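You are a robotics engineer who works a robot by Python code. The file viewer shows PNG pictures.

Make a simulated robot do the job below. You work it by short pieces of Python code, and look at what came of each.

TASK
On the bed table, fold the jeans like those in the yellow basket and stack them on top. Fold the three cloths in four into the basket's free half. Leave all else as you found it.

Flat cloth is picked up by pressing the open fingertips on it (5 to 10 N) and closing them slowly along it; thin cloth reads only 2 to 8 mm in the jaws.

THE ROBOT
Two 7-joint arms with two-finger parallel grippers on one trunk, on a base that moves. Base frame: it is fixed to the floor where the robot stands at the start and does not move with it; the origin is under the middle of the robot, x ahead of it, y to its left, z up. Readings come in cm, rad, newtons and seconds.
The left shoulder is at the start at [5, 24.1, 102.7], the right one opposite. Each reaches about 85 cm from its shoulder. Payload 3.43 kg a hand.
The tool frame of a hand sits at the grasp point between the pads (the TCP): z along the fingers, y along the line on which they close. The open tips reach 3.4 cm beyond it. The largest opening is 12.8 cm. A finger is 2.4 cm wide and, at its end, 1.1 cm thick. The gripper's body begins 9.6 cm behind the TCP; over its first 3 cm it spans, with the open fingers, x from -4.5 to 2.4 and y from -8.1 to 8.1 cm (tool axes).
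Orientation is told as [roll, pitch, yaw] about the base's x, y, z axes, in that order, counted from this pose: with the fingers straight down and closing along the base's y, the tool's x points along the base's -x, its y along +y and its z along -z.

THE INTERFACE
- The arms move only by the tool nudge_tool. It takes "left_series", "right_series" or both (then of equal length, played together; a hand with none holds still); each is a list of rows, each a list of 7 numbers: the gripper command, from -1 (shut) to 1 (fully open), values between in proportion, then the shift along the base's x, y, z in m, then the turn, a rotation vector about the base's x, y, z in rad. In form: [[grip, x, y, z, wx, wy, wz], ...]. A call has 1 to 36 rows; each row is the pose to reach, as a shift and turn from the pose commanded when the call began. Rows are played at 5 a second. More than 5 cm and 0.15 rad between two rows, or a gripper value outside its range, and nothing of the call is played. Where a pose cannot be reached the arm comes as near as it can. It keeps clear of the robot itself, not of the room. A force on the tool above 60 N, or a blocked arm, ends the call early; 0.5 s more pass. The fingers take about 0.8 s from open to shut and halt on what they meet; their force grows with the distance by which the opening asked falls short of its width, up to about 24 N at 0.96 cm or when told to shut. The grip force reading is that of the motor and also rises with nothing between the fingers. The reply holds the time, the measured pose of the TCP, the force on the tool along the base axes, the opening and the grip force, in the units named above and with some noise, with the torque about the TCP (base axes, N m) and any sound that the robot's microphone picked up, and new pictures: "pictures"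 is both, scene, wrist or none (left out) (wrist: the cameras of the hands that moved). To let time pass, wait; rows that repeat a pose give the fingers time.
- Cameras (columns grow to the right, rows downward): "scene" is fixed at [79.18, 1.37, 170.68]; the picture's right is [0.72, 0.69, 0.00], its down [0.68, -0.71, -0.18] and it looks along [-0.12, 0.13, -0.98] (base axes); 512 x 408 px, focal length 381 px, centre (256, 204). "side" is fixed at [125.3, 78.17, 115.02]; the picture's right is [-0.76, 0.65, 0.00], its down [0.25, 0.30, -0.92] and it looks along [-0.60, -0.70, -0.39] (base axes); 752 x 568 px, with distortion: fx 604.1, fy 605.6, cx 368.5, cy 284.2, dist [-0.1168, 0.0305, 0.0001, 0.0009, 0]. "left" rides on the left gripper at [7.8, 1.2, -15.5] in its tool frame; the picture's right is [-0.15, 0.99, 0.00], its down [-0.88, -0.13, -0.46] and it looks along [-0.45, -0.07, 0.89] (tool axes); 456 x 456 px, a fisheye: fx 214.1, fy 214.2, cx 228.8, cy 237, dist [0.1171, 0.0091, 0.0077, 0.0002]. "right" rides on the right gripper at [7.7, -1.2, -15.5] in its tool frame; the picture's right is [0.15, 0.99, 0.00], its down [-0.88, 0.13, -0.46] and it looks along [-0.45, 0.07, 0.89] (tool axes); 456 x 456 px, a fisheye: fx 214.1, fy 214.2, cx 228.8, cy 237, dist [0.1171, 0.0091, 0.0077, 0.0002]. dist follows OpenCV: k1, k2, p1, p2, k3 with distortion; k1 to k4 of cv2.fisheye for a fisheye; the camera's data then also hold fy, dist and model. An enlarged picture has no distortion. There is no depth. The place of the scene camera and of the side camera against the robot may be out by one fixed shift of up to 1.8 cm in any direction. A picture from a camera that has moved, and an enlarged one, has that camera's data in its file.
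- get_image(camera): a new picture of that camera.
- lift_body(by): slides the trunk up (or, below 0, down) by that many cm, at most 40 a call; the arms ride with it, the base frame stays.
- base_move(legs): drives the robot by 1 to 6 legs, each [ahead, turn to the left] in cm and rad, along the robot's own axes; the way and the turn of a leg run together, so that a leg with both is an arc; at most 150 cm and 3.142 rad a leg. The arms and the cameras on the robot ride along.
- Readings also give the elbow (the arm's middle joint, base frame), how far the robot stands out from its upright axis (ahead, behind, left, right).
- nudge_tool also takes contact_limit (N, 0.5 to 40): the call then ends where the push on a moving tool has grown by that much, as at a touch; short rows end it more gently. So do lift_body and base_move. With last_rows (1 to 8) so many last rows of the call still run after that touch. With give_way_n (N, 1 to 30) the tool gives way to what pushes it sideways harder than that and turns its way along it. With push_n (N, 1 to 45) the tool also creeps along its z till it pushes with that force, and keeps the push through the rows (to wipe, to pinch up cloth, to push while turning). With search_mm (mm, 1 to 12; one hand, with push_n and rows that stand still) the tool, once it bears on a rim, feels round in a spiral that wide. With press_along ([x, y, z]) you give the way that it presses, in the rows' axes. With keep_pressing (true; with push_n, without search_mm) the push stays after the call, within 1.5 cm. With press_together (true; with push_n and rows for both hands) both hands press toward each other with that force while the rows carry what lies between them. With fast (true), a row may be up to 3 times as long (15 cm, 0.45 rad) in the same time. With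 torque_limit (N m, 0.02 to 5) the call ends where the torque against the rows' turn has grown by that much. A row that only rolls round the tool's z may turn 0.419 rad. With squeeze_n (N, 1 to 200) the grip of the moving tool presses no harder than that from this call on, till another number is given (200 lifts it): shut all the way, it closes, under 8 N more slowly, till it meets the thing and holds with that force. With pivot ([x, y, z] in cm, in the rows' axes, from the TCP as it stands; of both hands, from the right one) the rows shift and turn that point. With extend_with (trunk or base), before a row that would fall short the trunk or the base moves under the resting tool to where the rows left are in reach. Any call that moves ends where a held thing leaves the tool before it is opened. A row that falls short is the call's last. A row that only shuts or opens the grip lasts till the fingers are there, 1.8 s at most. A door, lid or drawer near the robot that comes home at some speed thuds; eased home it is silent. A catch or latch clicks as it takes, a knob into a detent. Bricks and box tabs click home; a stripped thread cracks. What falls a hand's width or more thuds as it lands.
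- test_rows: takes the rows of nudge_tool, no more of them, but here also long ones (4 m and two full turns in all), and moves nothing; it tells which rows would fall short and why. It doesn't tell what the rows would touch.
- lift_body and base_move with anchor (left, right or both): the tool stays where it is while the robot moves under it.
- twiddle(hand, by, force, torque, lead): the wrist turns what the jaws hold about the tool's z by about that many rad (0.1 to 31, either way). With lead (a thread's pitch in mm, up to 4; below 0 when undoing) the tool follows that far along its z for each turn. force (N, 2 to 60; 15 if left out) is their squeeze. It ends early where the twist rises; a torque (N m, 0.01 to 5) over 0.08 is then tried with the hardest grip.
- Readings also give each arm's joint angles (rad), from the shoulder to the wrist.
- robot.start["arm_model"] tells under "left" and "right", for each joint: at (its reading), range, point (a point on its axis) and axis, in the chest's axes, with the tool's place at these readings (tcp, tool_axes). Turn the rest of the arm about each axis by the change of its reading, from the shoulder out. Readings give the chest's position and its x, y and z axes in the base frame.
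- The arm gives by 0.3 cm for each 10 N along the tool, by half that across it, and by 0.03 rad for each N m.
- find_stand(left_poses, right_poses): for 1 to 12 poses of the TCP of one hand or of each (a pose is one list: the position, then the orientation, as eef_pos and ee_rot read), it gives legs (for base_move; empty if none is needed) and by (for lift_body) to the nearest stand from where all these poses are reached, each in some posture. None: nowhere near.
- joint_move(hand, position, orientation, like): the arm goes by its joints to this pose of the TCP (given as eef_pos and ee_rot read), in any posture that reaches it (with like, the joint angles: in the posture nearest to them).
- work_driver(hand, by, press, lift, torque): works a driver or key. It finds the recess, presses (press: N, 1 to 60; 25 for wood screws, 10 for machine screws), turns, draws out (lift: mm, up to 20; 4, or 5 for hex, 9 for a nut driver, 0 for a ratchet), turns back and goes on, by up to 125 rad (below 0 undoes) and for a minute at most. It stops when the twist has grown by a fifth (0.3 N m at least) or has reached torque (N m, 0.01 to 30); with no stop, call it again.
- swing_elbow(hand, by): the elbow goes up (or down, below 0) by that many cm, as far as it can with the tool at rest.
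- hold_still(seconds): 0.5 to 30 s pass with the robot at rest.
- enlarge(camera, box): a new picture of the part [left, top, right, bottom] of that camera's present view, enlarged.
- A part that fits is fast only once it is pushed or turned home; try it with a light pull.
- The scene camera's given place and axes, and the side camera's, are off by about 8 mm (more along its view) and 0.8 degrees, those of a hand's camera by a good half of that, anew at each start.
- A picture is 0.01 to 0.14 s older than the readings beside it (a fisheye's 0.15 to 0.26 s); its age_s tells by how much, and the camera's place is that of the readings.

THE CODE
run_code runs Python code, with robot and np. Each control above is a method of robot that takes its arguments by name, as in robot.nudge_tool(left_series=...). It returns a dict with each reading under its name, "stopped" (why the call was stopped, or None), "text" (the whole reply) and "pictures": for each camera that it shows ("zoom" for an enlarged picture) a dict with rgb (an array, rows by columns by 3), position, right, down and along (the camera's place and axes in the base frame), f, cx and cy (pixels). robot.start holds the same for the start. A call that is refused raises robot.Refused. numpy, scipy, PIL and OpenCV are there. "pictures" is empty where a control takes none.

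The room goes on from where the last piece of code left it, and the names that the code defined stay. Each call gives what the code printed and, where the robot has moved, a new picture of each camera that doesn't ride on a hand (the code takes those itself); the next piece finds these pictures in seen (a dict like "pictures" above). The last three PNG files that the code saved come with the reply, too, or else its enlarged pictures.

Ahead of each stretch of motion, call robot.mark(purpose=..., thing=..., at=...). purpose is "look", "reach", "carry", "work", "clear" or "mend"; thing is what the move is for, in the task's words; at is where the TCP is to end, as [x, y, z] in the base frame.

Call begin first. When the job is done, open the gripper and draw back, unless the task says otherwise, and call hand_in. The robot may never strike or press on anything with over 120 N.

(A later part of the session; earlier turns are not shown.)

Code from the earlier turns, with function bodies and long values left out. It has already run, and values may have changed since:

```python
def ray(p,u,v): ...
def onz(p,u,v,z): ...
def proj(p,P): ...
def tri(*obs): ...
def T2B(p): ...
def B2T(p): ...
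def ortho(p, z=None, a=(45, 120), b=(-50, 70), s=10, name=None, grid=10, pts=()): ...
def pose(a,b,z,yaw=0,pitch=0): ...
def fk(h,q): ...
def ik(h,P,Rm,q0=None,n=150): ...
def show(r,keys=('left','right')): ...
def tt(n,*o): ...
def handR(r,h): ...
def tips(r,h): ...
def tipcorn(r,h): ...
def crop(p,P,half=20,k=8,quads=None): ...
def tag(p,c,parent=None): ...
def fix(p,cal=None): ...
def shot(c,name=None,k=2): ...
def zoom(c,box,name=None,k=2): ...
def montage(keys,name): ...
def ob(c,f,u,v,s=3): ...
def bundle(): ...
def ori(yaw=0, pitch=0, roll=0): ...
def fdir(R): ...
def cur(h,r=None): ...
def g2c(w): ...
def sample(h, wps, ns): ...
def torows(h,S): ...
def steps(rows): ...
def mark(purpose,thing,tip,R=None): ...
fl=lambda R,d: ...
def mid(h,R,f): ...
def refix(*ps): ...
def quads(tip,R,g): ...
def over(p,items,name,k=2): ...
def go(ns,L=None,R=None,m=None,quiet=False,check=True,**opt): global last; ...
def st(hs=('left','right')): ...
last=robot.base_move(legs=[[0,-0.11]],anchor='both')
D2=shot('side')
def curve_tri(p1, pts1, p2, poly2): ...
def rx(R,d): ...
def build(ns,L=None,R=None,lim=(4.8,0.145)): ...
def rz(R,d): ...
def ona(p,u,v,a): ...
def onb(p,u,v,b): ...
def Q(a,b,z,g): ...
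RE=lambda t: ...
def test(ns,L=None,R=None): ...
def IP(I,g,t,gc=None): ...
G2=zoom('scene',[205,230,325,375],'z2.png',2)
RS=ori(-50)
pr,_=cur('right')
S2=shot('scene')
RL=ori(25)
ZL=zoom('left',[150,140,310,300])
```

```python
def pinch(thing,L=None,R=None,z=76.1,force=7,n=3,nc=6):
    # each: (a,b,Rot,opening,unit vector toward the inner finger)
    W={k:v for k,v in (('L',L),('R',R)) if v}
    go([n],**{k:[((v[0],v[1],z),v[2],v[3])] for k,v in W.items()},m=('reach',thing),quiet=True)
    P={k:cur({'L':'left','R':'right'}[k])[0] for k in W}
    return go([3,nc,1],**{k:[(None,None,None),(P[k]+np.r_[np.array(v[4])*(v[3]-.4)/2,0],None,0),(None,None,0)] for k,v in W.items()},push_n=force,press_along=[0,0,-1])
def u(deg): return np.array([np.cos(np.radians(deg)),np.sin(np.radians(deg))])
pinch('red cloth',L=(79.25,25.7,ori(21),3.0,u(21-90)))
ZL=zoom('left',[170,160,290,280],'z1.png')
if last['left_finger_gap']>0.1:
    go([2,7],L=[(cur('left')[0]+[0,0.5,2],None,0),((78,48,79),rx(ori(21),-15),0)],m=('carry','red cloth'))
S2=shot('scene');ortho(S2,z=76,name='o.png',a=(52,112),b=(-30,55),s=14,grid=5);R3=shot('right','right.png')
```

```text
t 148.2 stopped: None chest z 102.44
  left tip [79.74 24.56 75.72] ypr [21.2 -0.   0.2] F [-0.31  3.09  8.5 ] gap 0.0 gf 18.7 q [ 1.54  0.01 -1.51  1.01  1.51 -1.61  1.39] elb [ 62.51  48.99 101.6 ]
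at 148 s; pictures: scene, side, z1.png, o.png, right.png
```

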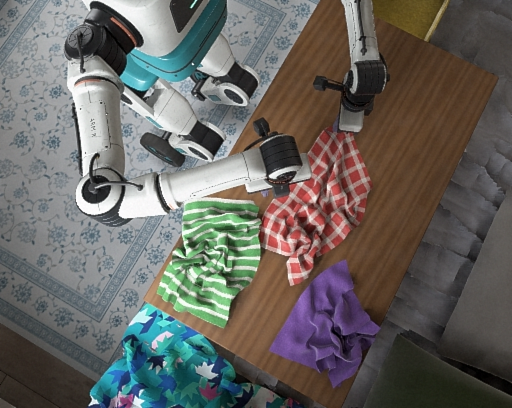

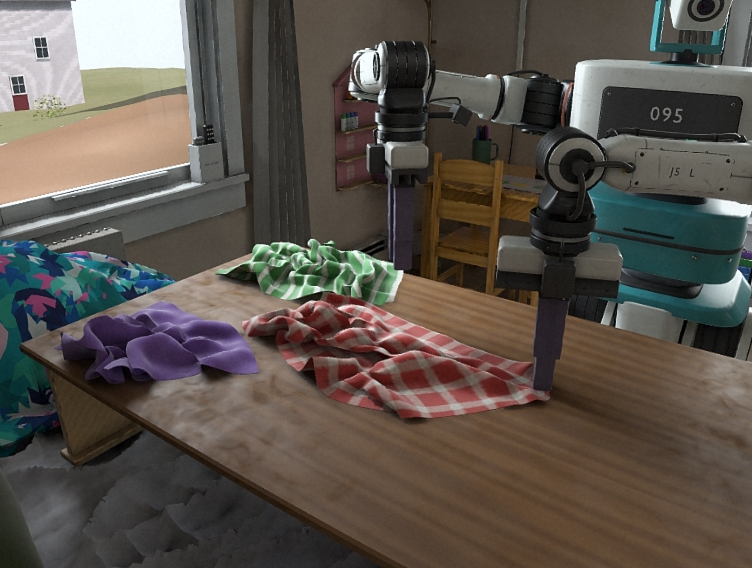

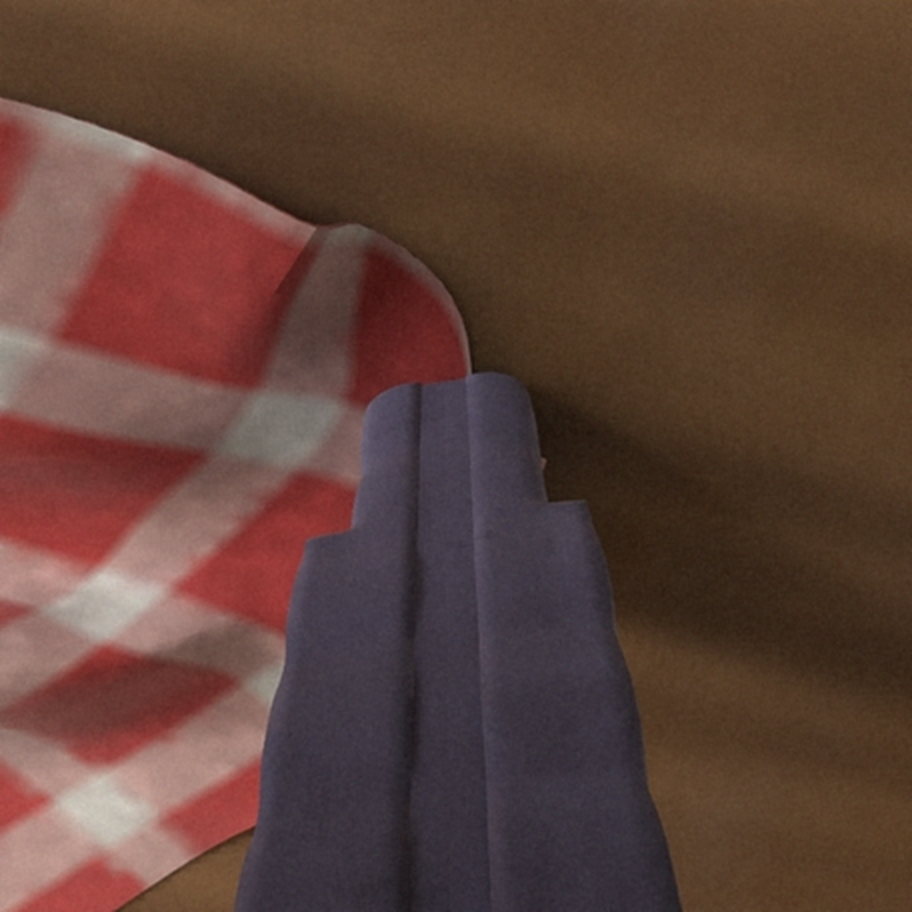

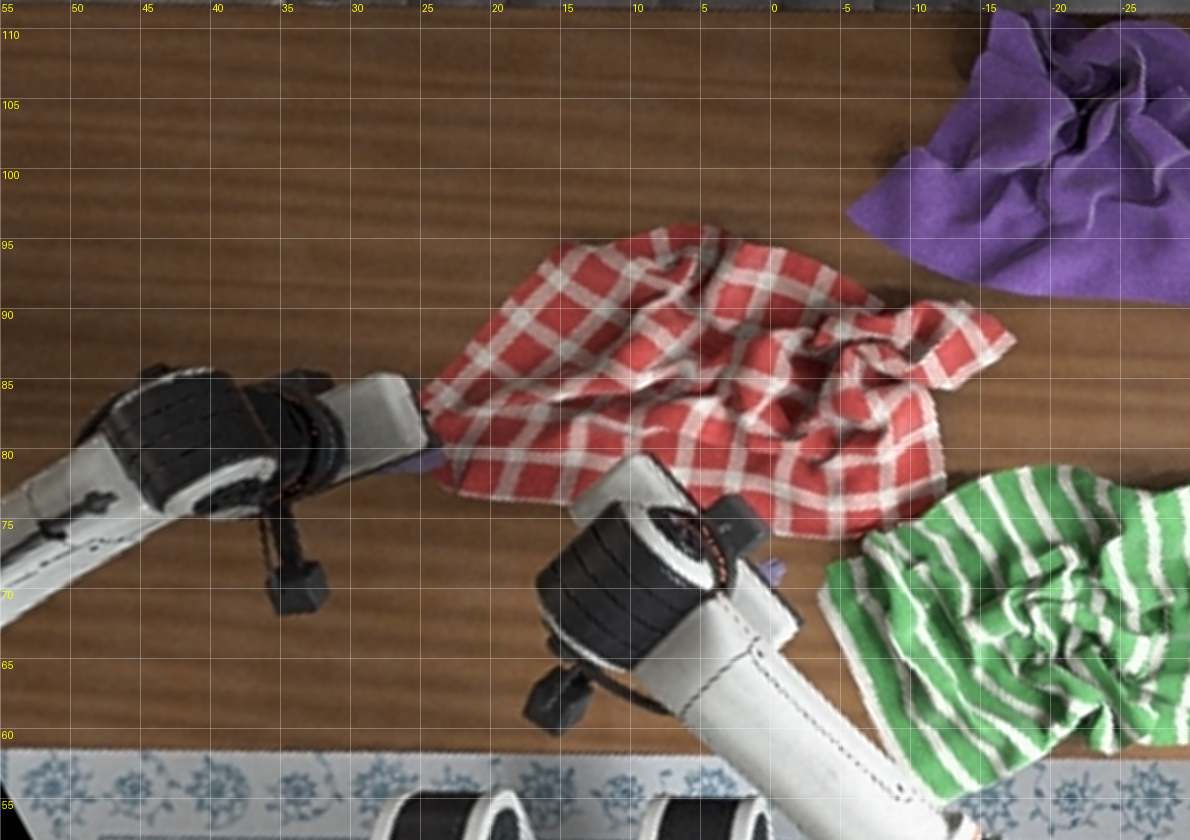

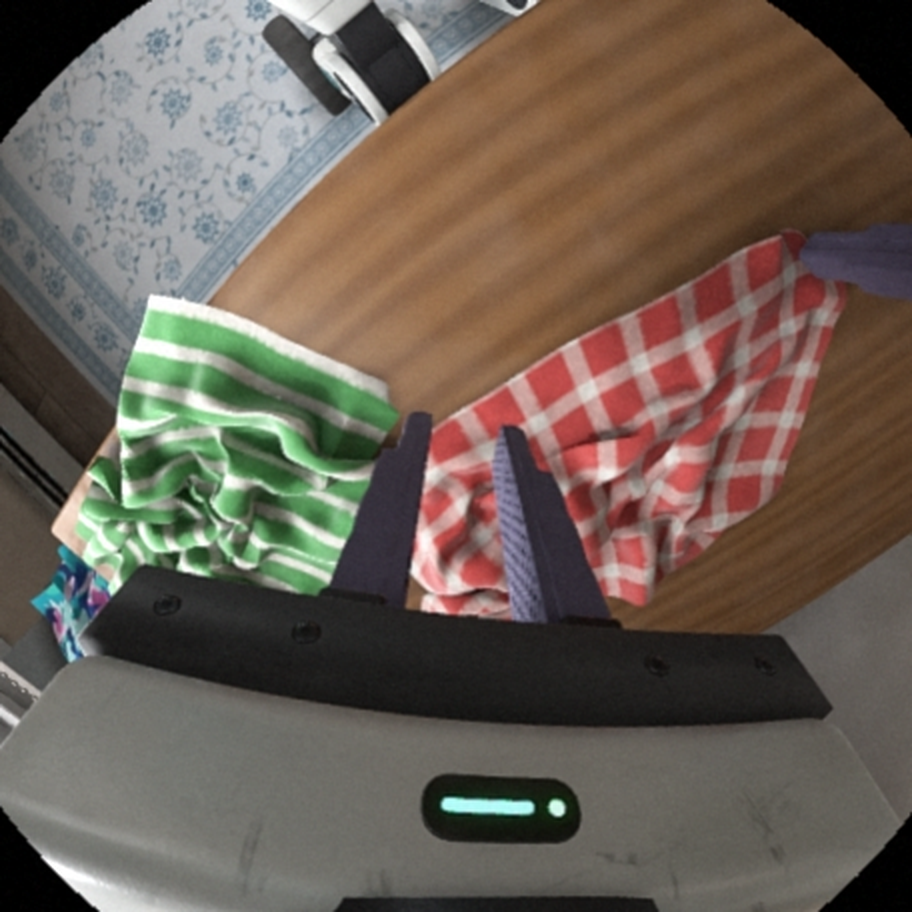

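```python
go([2,7],L=[(cur('left')[0]+[0,0,2],None,0),((79.5,25,79),ori(80),4)],m=('mend','red cloth'))
ZL=zoom('left',[150,140,310,300],'z1.png');ortho(ZL,z=75.7,a=(72,88),b=(14,32),s=50,grid=1,name='o.png')
```

```text
t 150.6 stopped: None chest z 102.61
  left tip [79.47 24.92 78.69] ypr [79.9 -0.1  0.1] F [0.85 0.08 0.4 ] gap 4.0 gf 0.1 q [ 1.58  0.02 -1.47  1.04  1.53 -1.66  2.43] elb [ 62.57  49.6  103.1 ]
at 151 s; pictures: scene, side, z1.png, o.png
```

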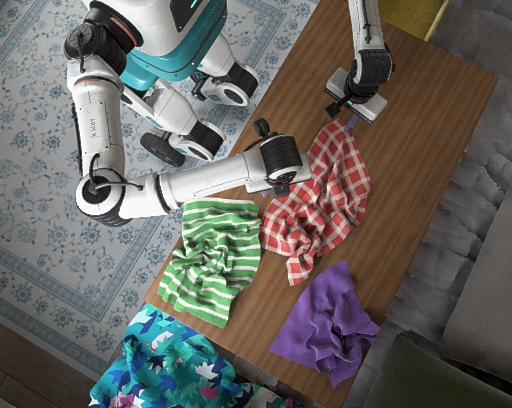

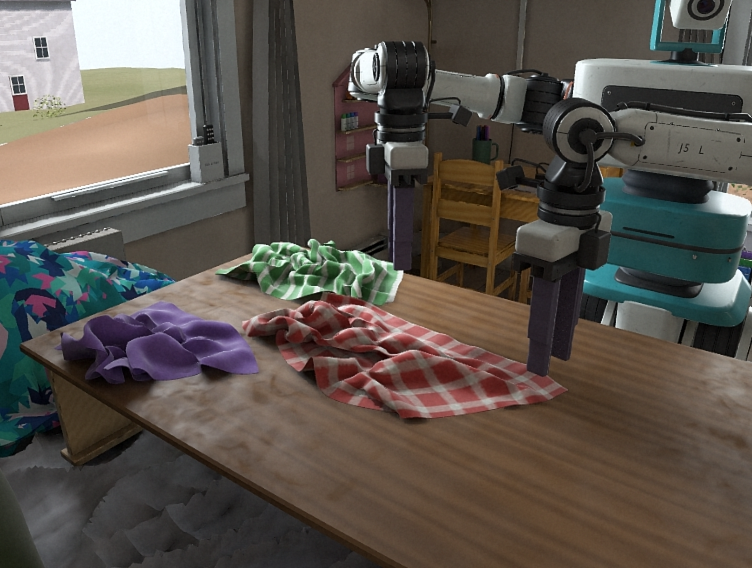

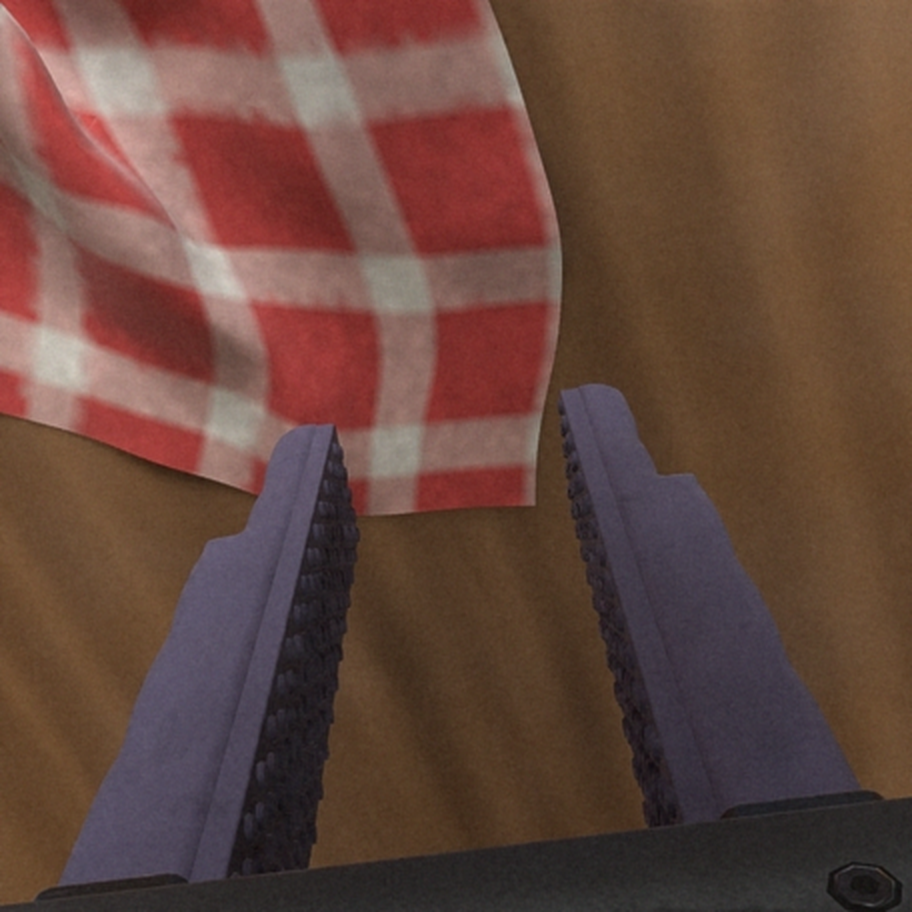

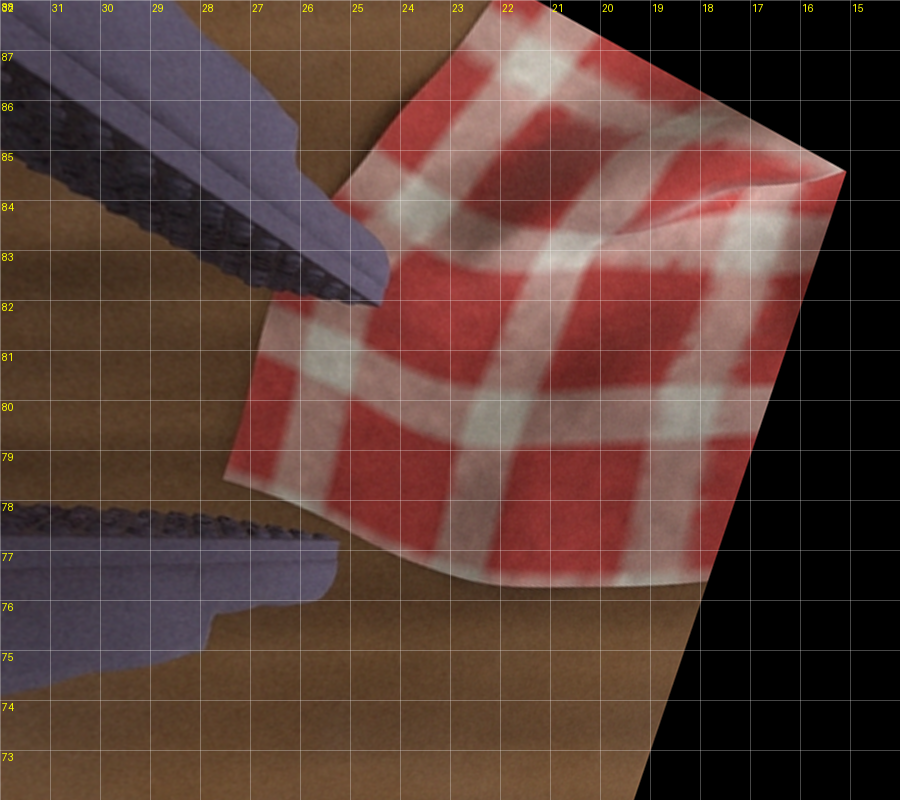

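```python
def pinch(thing,L=None,R=None,z=76.1,force=9,n=3,nc=9,sh=0.0,purpose='reach'):
    W={k:v for k,v in (('L',L),('R',R)) if v}
    go([n],**{k:[((v[0],v[1],z),v[2],v[3])] for k,v in W.items()},m=(purpose,thing),quiet=True)
    P={k:cur({'L':'left','R':'right'}[k])[0] for k in W}
    return go([4,nc,1],**{k:[(None,None,None),(P[k]+np.r_[np.array(v[4])*sh*(v[3]-.4)/2,0],None,0),(None,None,0)] for k,v in W.items()},push_n=force,press_along=[0,0,-1])
pinch('red cloth',L=(81.0,24.8,ori(71),4.0,u(-19)),purpose='mend')
print(last['left_ft_torque'])
ZL=zoom('left',[170,160,290,280],'z1.png');zoom('side',[490,340,590,415],'z2.png',1.3);
```

```text
t 160.9 stopped: None chest z 102.61
  left tip [81.   24.74 75.72] ypr [70.6 -0.  -0.1] F [-1.24 -0.39  8.  ] gap 0.23 gf 9.5 q [ 1.53 -0.02 -1.49  0.94  1.49 -1.61  2.2 ] elb [ 62.43  48.29 101.5 ]
[0.13, 0.03, 0.15]
at 161 s; pictures: scene, side, z1.png, z2.png
```

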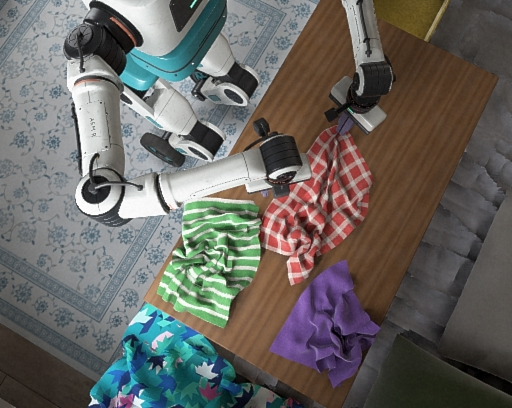

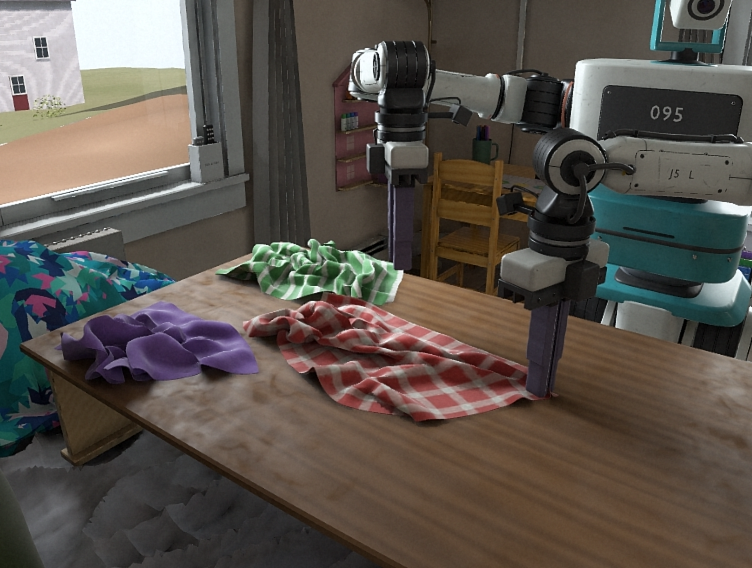

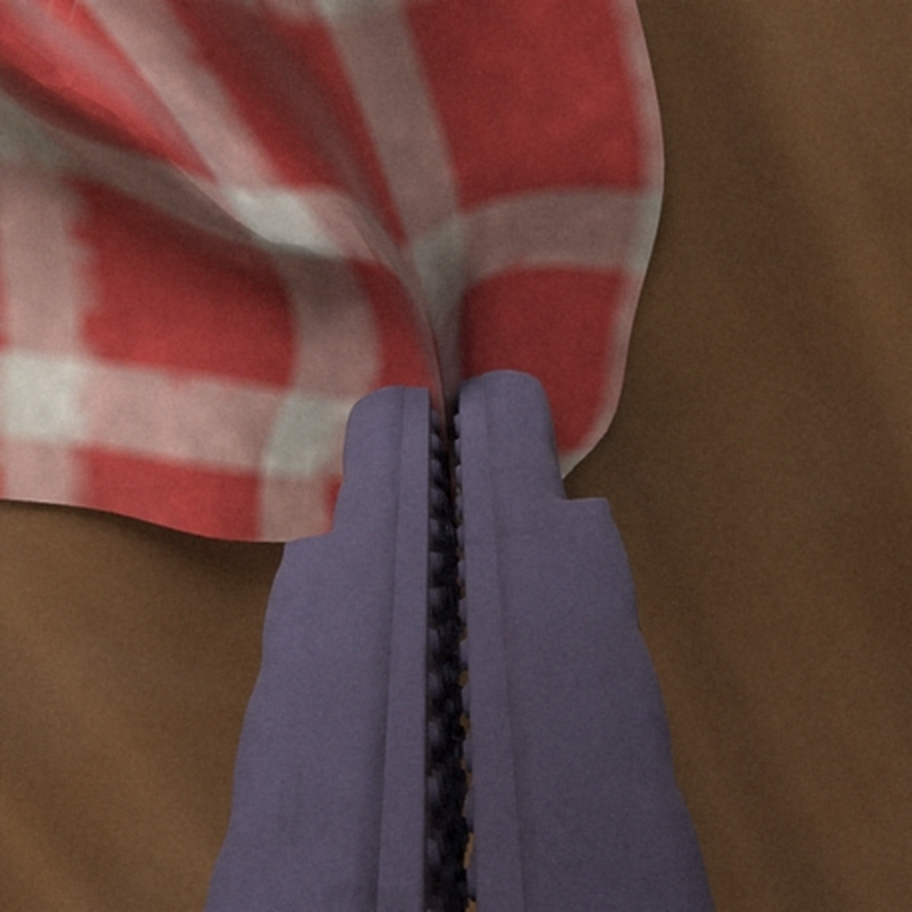

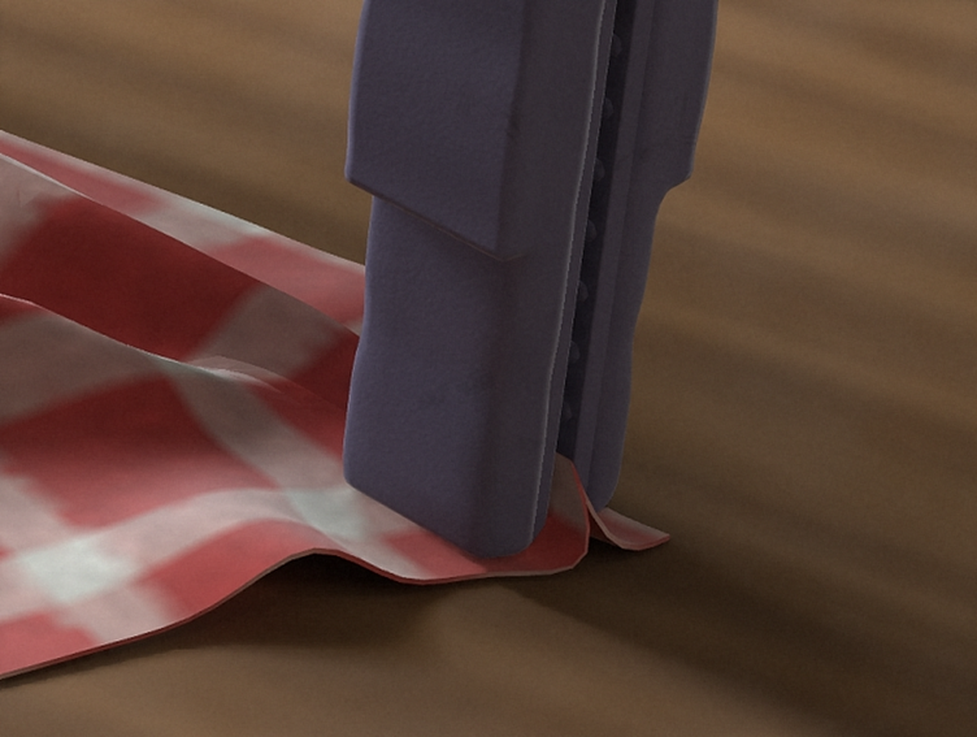

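```python
go([2,8],L=[(cur('left')[0]+[0,0.5,2],None,0),((79,49,79),rx(ori(85),-15),0)],m=('carry','red cloth'))
S2=shot('scene');ortho(S2,z=76,name='o.png',a=(52,112),b=(-30,55),s=14,grid=5);R3=shot('right','right.png')
```

```text
t 163.7 stopped: None chest z 102.61
  left tip [79.02 49.12 78.6 ] ypr [ 85.  -15.1  -1.3] F [ 2.36 -0.84  0.6 ] gap 0.23 gf 9.5 q [ 1.43  0.83 -1.29  1.48  1.67 -1.57  2.15] elb [ 54.22  72.54 100.  ]
at 164 s; pictures: scene, side, o.png, right.png
```

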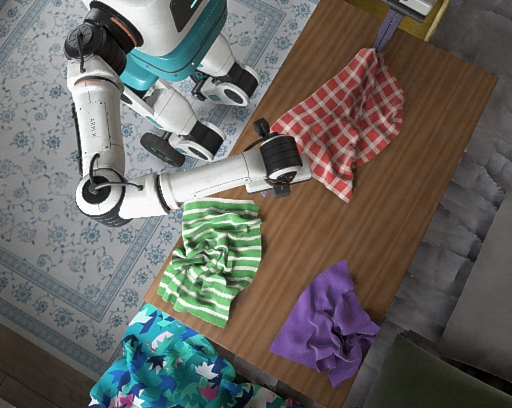

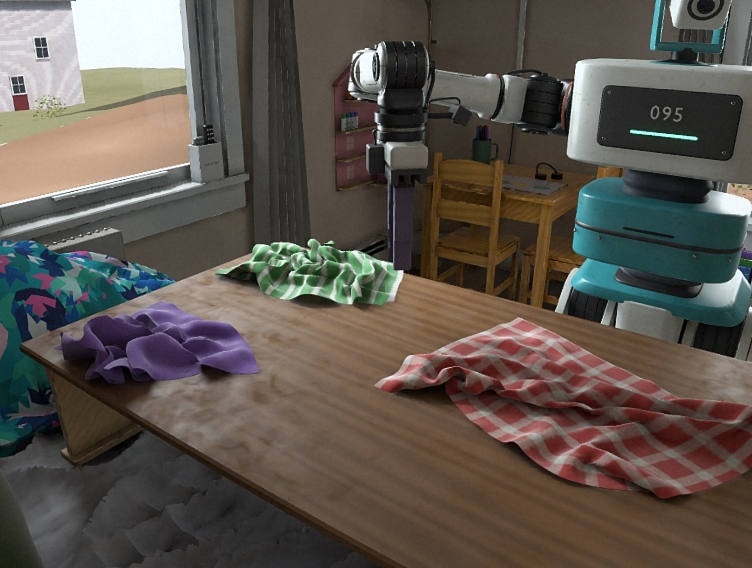

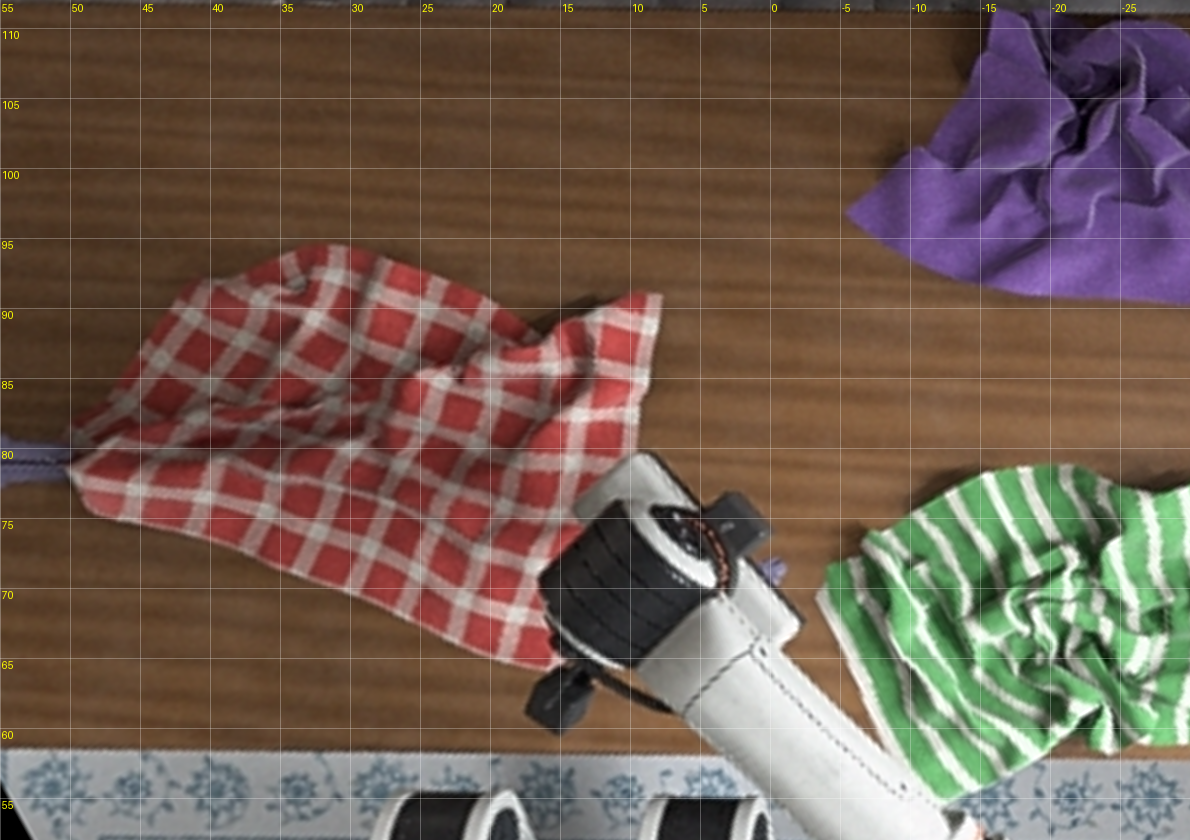

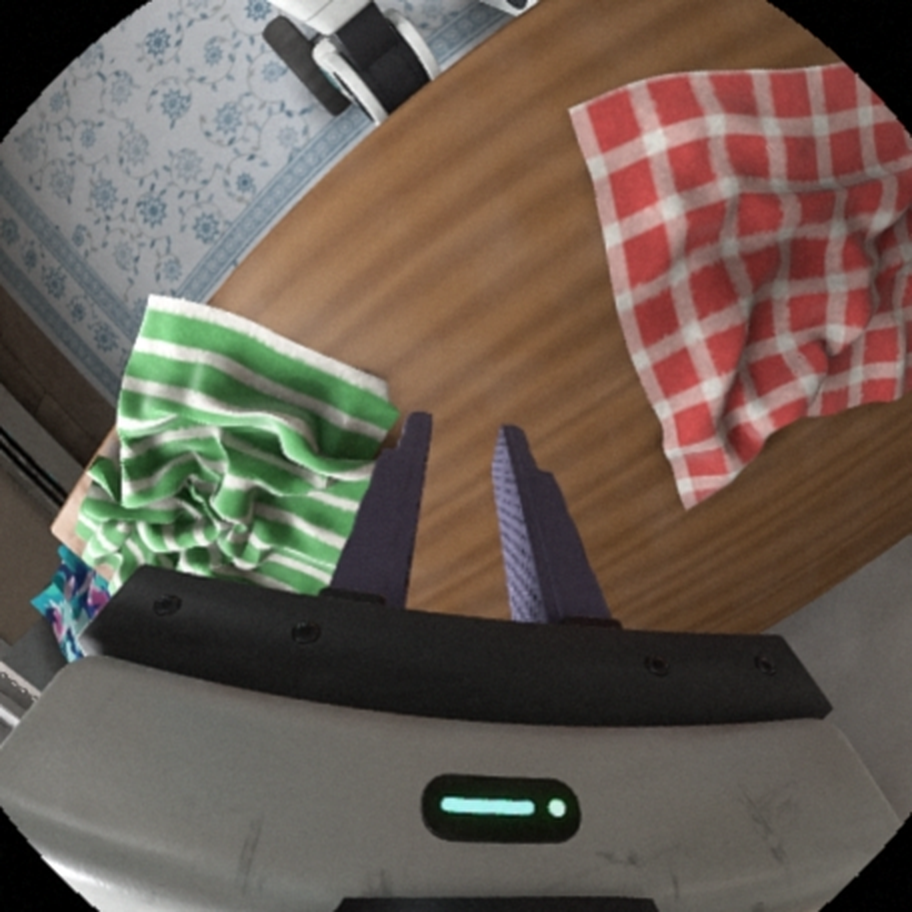

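```python
ZR=zoom('right',[265,20,375,130]);ortho(ZR,z=75.7,a=(60,76),b=(8,26),s=50,grid=1,name='o.png')
print(B2T(onz(R3,569/2,109/2,75.7)),B2T(onz(R3,686/2,508/2,75.7)),B2T(onz(D2,521,318,75.7)))
```

```text
[63.8 15.1 75.7] [90.69  7.89 75.7 ] [63.55 15.37 75.7 ]
at 164 s; pictures: o.png
```

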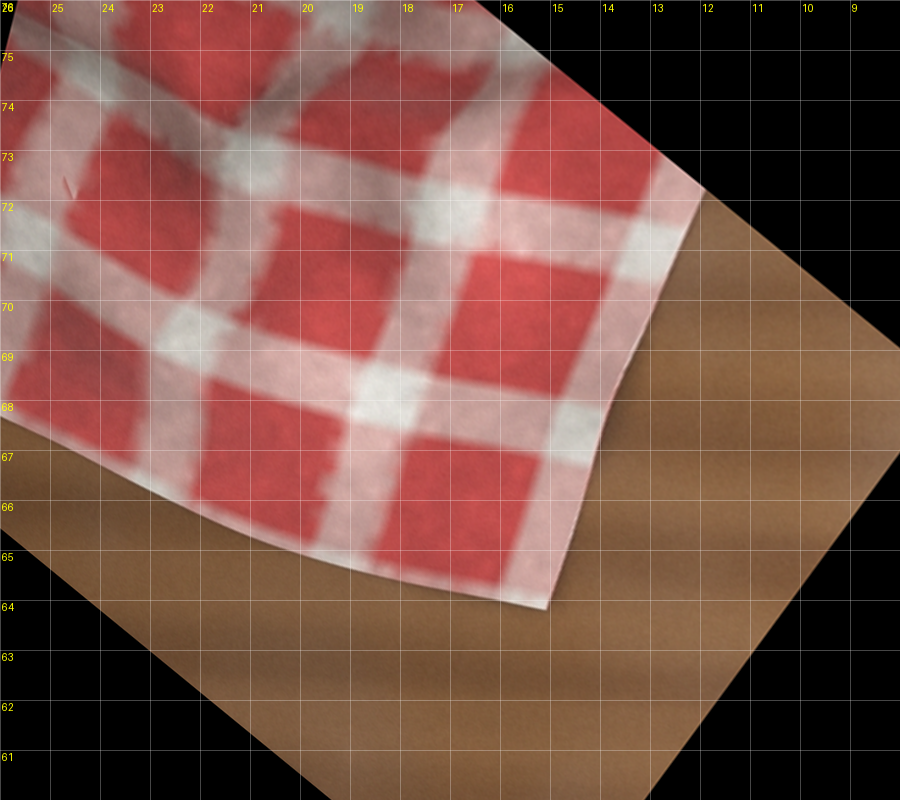

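```python
go([6,2],R=[((68,14,80),ori(-101),4),((67.3,15.8,78),ori(-107),4)],m=('reach','red cloth'),quiet=True)
pinch('red cloth',R=(67.3,15.8,ori(-107),4.0,u(-17)),n=2)
ZR=zoom('right',[170,160,290,280],'z1.png')
```

```text
t 175.5 stopped: None chest z 102.63
  right tip [67.39 15.83 75.7 ] ypr [-106.9   -0.4    0.1] F [-1.21  1.67  9.3 ] gap 0.55 gf 2.6 q [ 1.75  0.57 -1.78  1.9  -1.47  1.41  0.01] elb [ 57.06 -12.29 107.  ]
at 176 s; pictures: scene, side, z1.png
```

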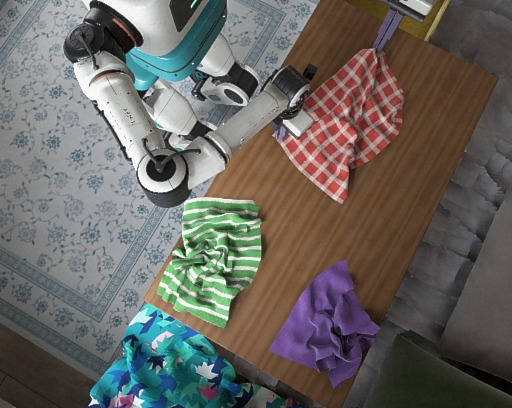

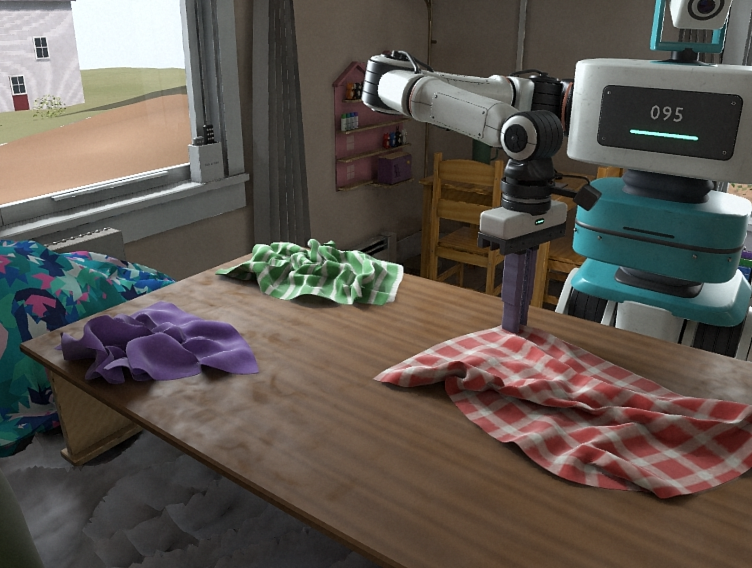

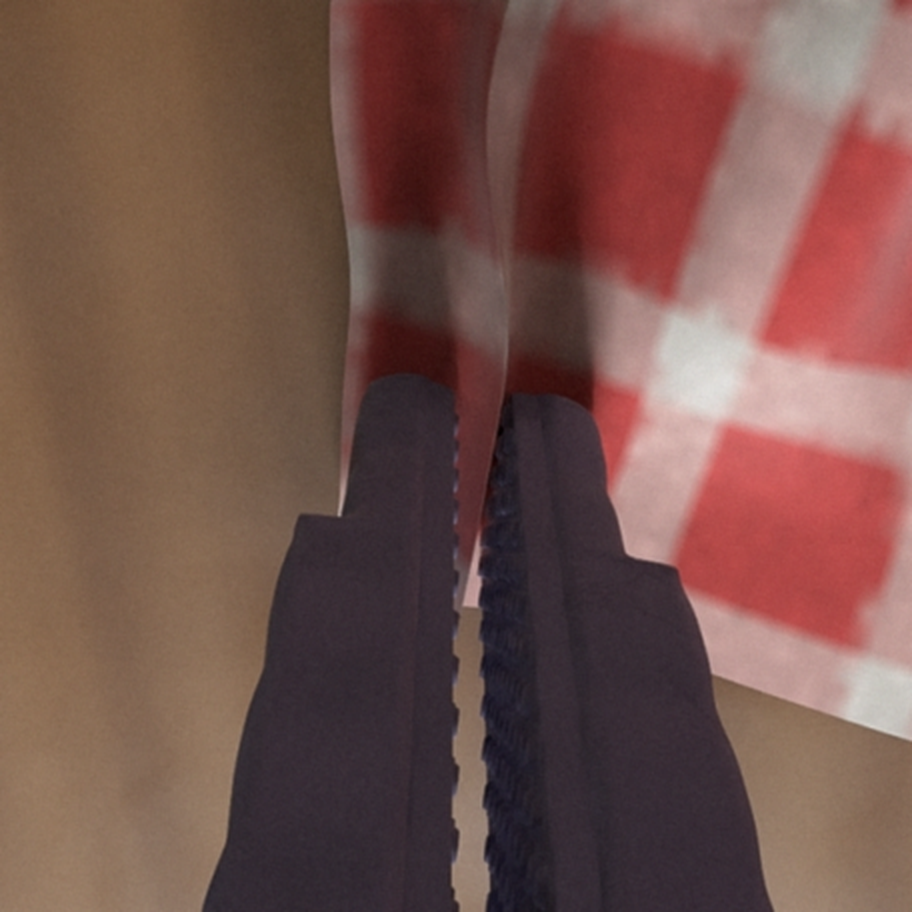

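```python
st()
p=shot('scene','s.png'); q=shot('side','d.png')
ortho(p,z=76,a=(50,115),b=(-42,110),s=7,grid=10,name='o.png')
```

```text
t 175.5 stopped: None chest z 102.63
  left tip [78.98 49.11 78.61] ypr [ 85.  -15.1  -1.3] F [1.58 0.09 0.6 ] gap 0.23 gf 9.9 q [ 1.43  0.83 -1.29  1.48  1.67 -1.57  2.15] elb [ 54.22  72.54 100.  ]
  right tip [67.39 15.83 75.7 ] ypr [-106.9   -0.4    0.1] F [-1.21  1.67  9.3 ] gap 0.55 gf 2.6 q [ 1.75  0.57 -1.78  1.9  -1.47  1.41  0.01] elb [ 57.06 -12.29 107.  ]
at 176 s; pictures: s.png, d.png, o.png
```

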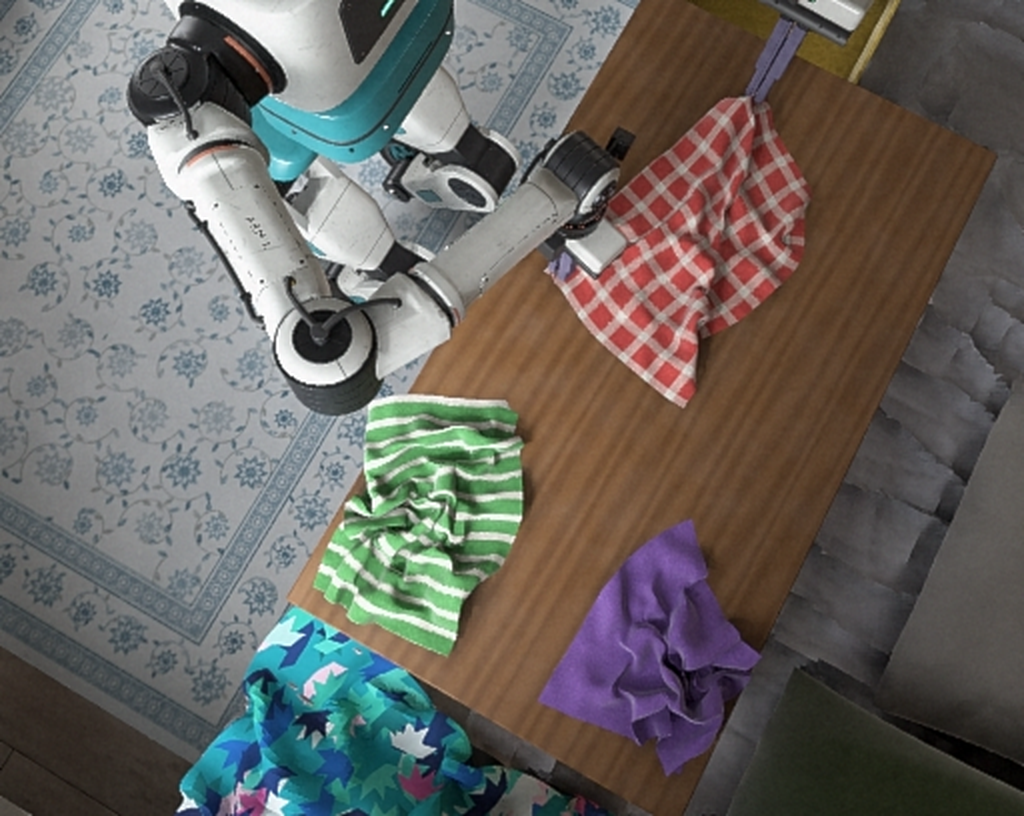

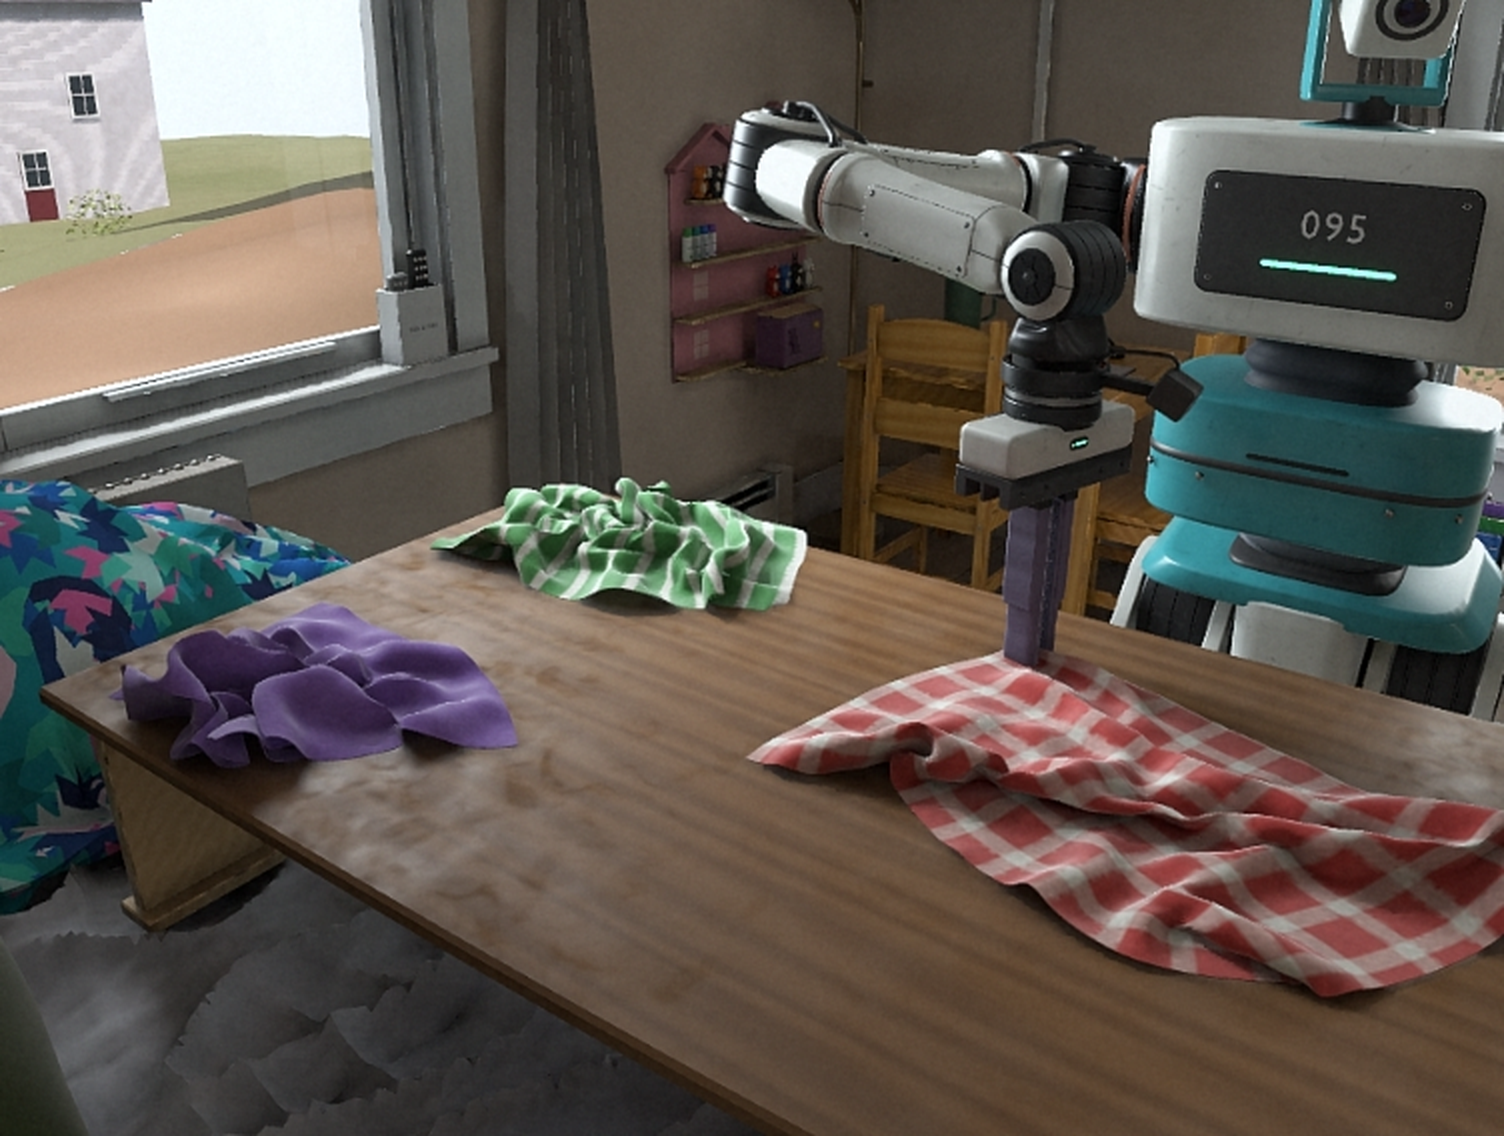

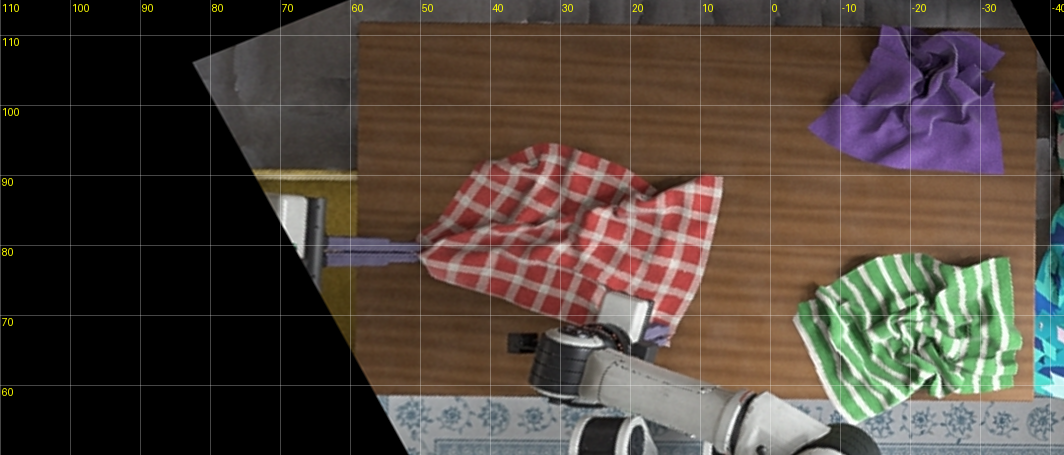

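```python
LO=lambda p: fl(ori(90),p); RO=lambda p: fl(ori(-90),p)
test([4,6],L=[((76,47,82),mid('left',LO(15),.4),0),((72,44.7,91),LO(20),0)],R=[((68.5,14,81),mid('right',RO(15),.4),0),((72,10.3,91),RO(20),0)])
test([4,6,4],L=[((76,47,82),mid('left',LO(15),.4),0),((72,44.7,91),LO(20),0),((70,44.7,103),LO(28),0)],R=[((68.5,14,81),mid('right',RO(15),.4),0),((72,10.3,91),RO(20),0),((70,10.3,103),RO(28),0)])
test([4,6,4],L=[((76,47,82),mid('left',LO(15),.4),0),((68,44.7,88),LO(20),0),((62,44.7,90),LO(15),0)],R=[((68.5,14,81),mid('right',RO(15),.4),0),((66,10.3,88),RO(20),0),((62,10.3,90),RO(15),0)])
```

```text
[10, 10] every row is in reach
[14, 14] every row is in reach
[14, 14] every row is in reach
at 176 s; pictures: scene, side
```

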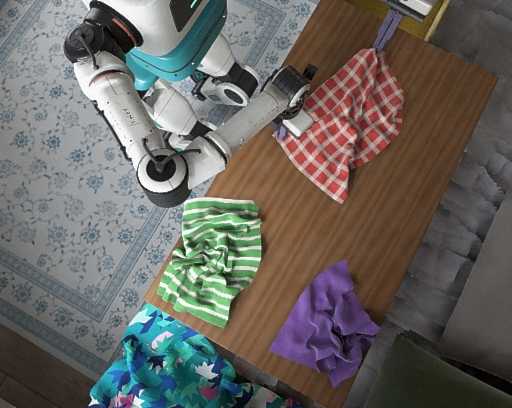

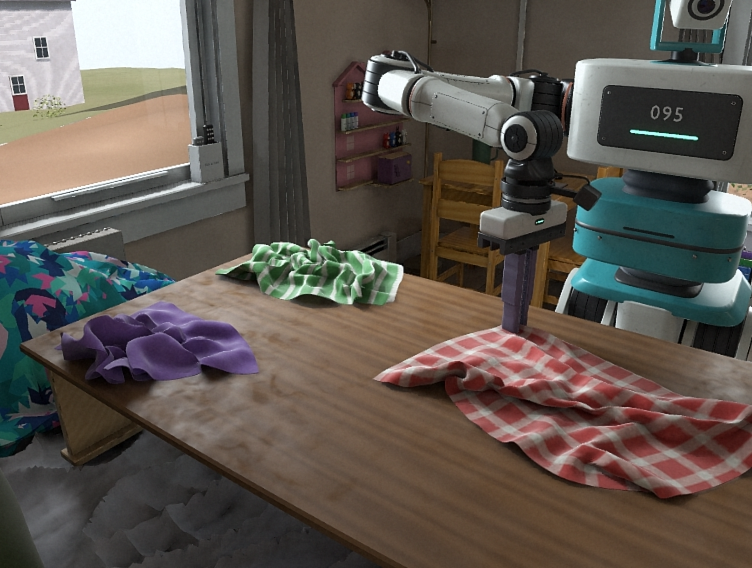

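```python
def both(path,bl=44.7,br=10.3):
    return dict(L=[((a,bl,z),LO(p),g) for a,z,p,g in path],R=[((a,br,z),RO(p),g) for a,z,p,g in path])
def cat(*W): return dict(L=sum([w['L'] for w in W],[]),R=sum([w['R'] for w in W],[]))
W0=dict(L=[((76,47,82),mid('left',LO(15),.4),0)],R=[((68.5,14,81),mid('right',RO(15),.4),0)])
for a,z,p in ((66,105,25),(64,105,25),(62,104,25),(66,105,15),(62,104,15)):
    print(a,z,p);test([2,3,3],**cat(W0,both([(71,91,15,0),(a,z,p,0)])))
test([2,3,3,2,3,3,3],**cat(W0,both([(71,91,15,0),(64,105,25,0),(66,97,20,0),(86,79,0,0),(76,86,10,0),(66,77,15,0)])))
```

```text
66 105 25
[8, 8] every row is in reach
64 105 25
[8, 8] every row is in reach
62 104 25
[8, 8] every row is in reach
66 105 15
[8, 8] every row is in reach
62 104 15
[8, 8] every row is in reach
[20, 20] every row is in reach
at 176 s; pictures: scene, side
```

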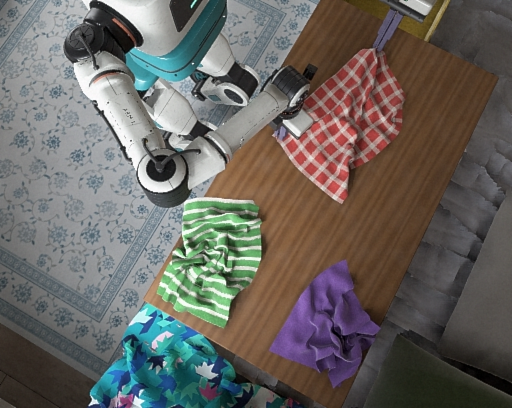

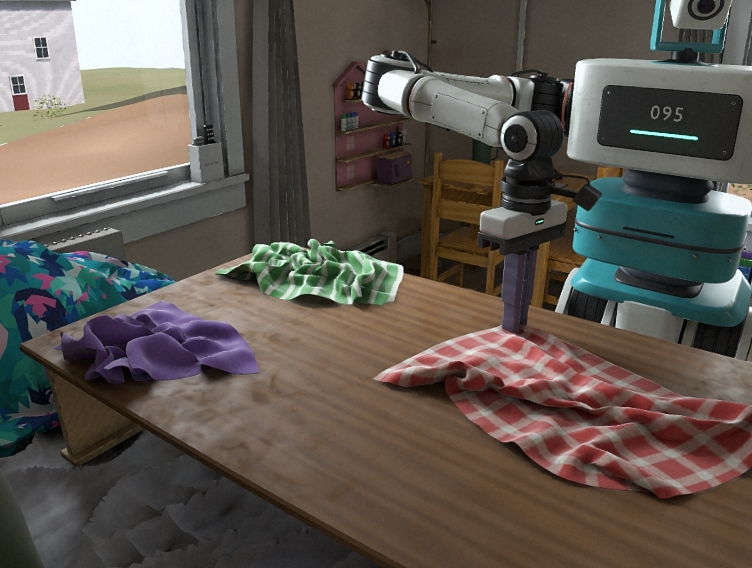

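```python
go([4,4,5],**cat(W0,both([(71,92,12,0),(63,105,15,0)])),m=('work','red checked cloth'))
p=shot('scene'); q=shot('side','d.png'); l=shot('left','l.png'); r=shot('right','r.png')
```

```text
t 178.6 stopped: None chest z 102.64
  left tip [ 63.06  44.67 104.97] ypr [ 90.    0.1 -14.8] F [ 0.79 -0.52  0.7 ] gap 0.23 gf 9.8 q [ 2.52  0.77 -1.69  1.92  2.16 -1.75  2.77] elb [ 45.83  71.37 121.8 ]
  right tip [ 62.97  10.25 104.63] ypr [-90.2   0.6  14.8] F [-1.89  0.3  -0.6 ] gap 0.2 gf 24.3 q [ 2.36  0.73 -1.51  1.9  -1.05  1.82 -0.34] elb [ 47.32 -16.2  120.1 ]
at 180 s; pictures: scene, side, d.png, l.png, r.png
```

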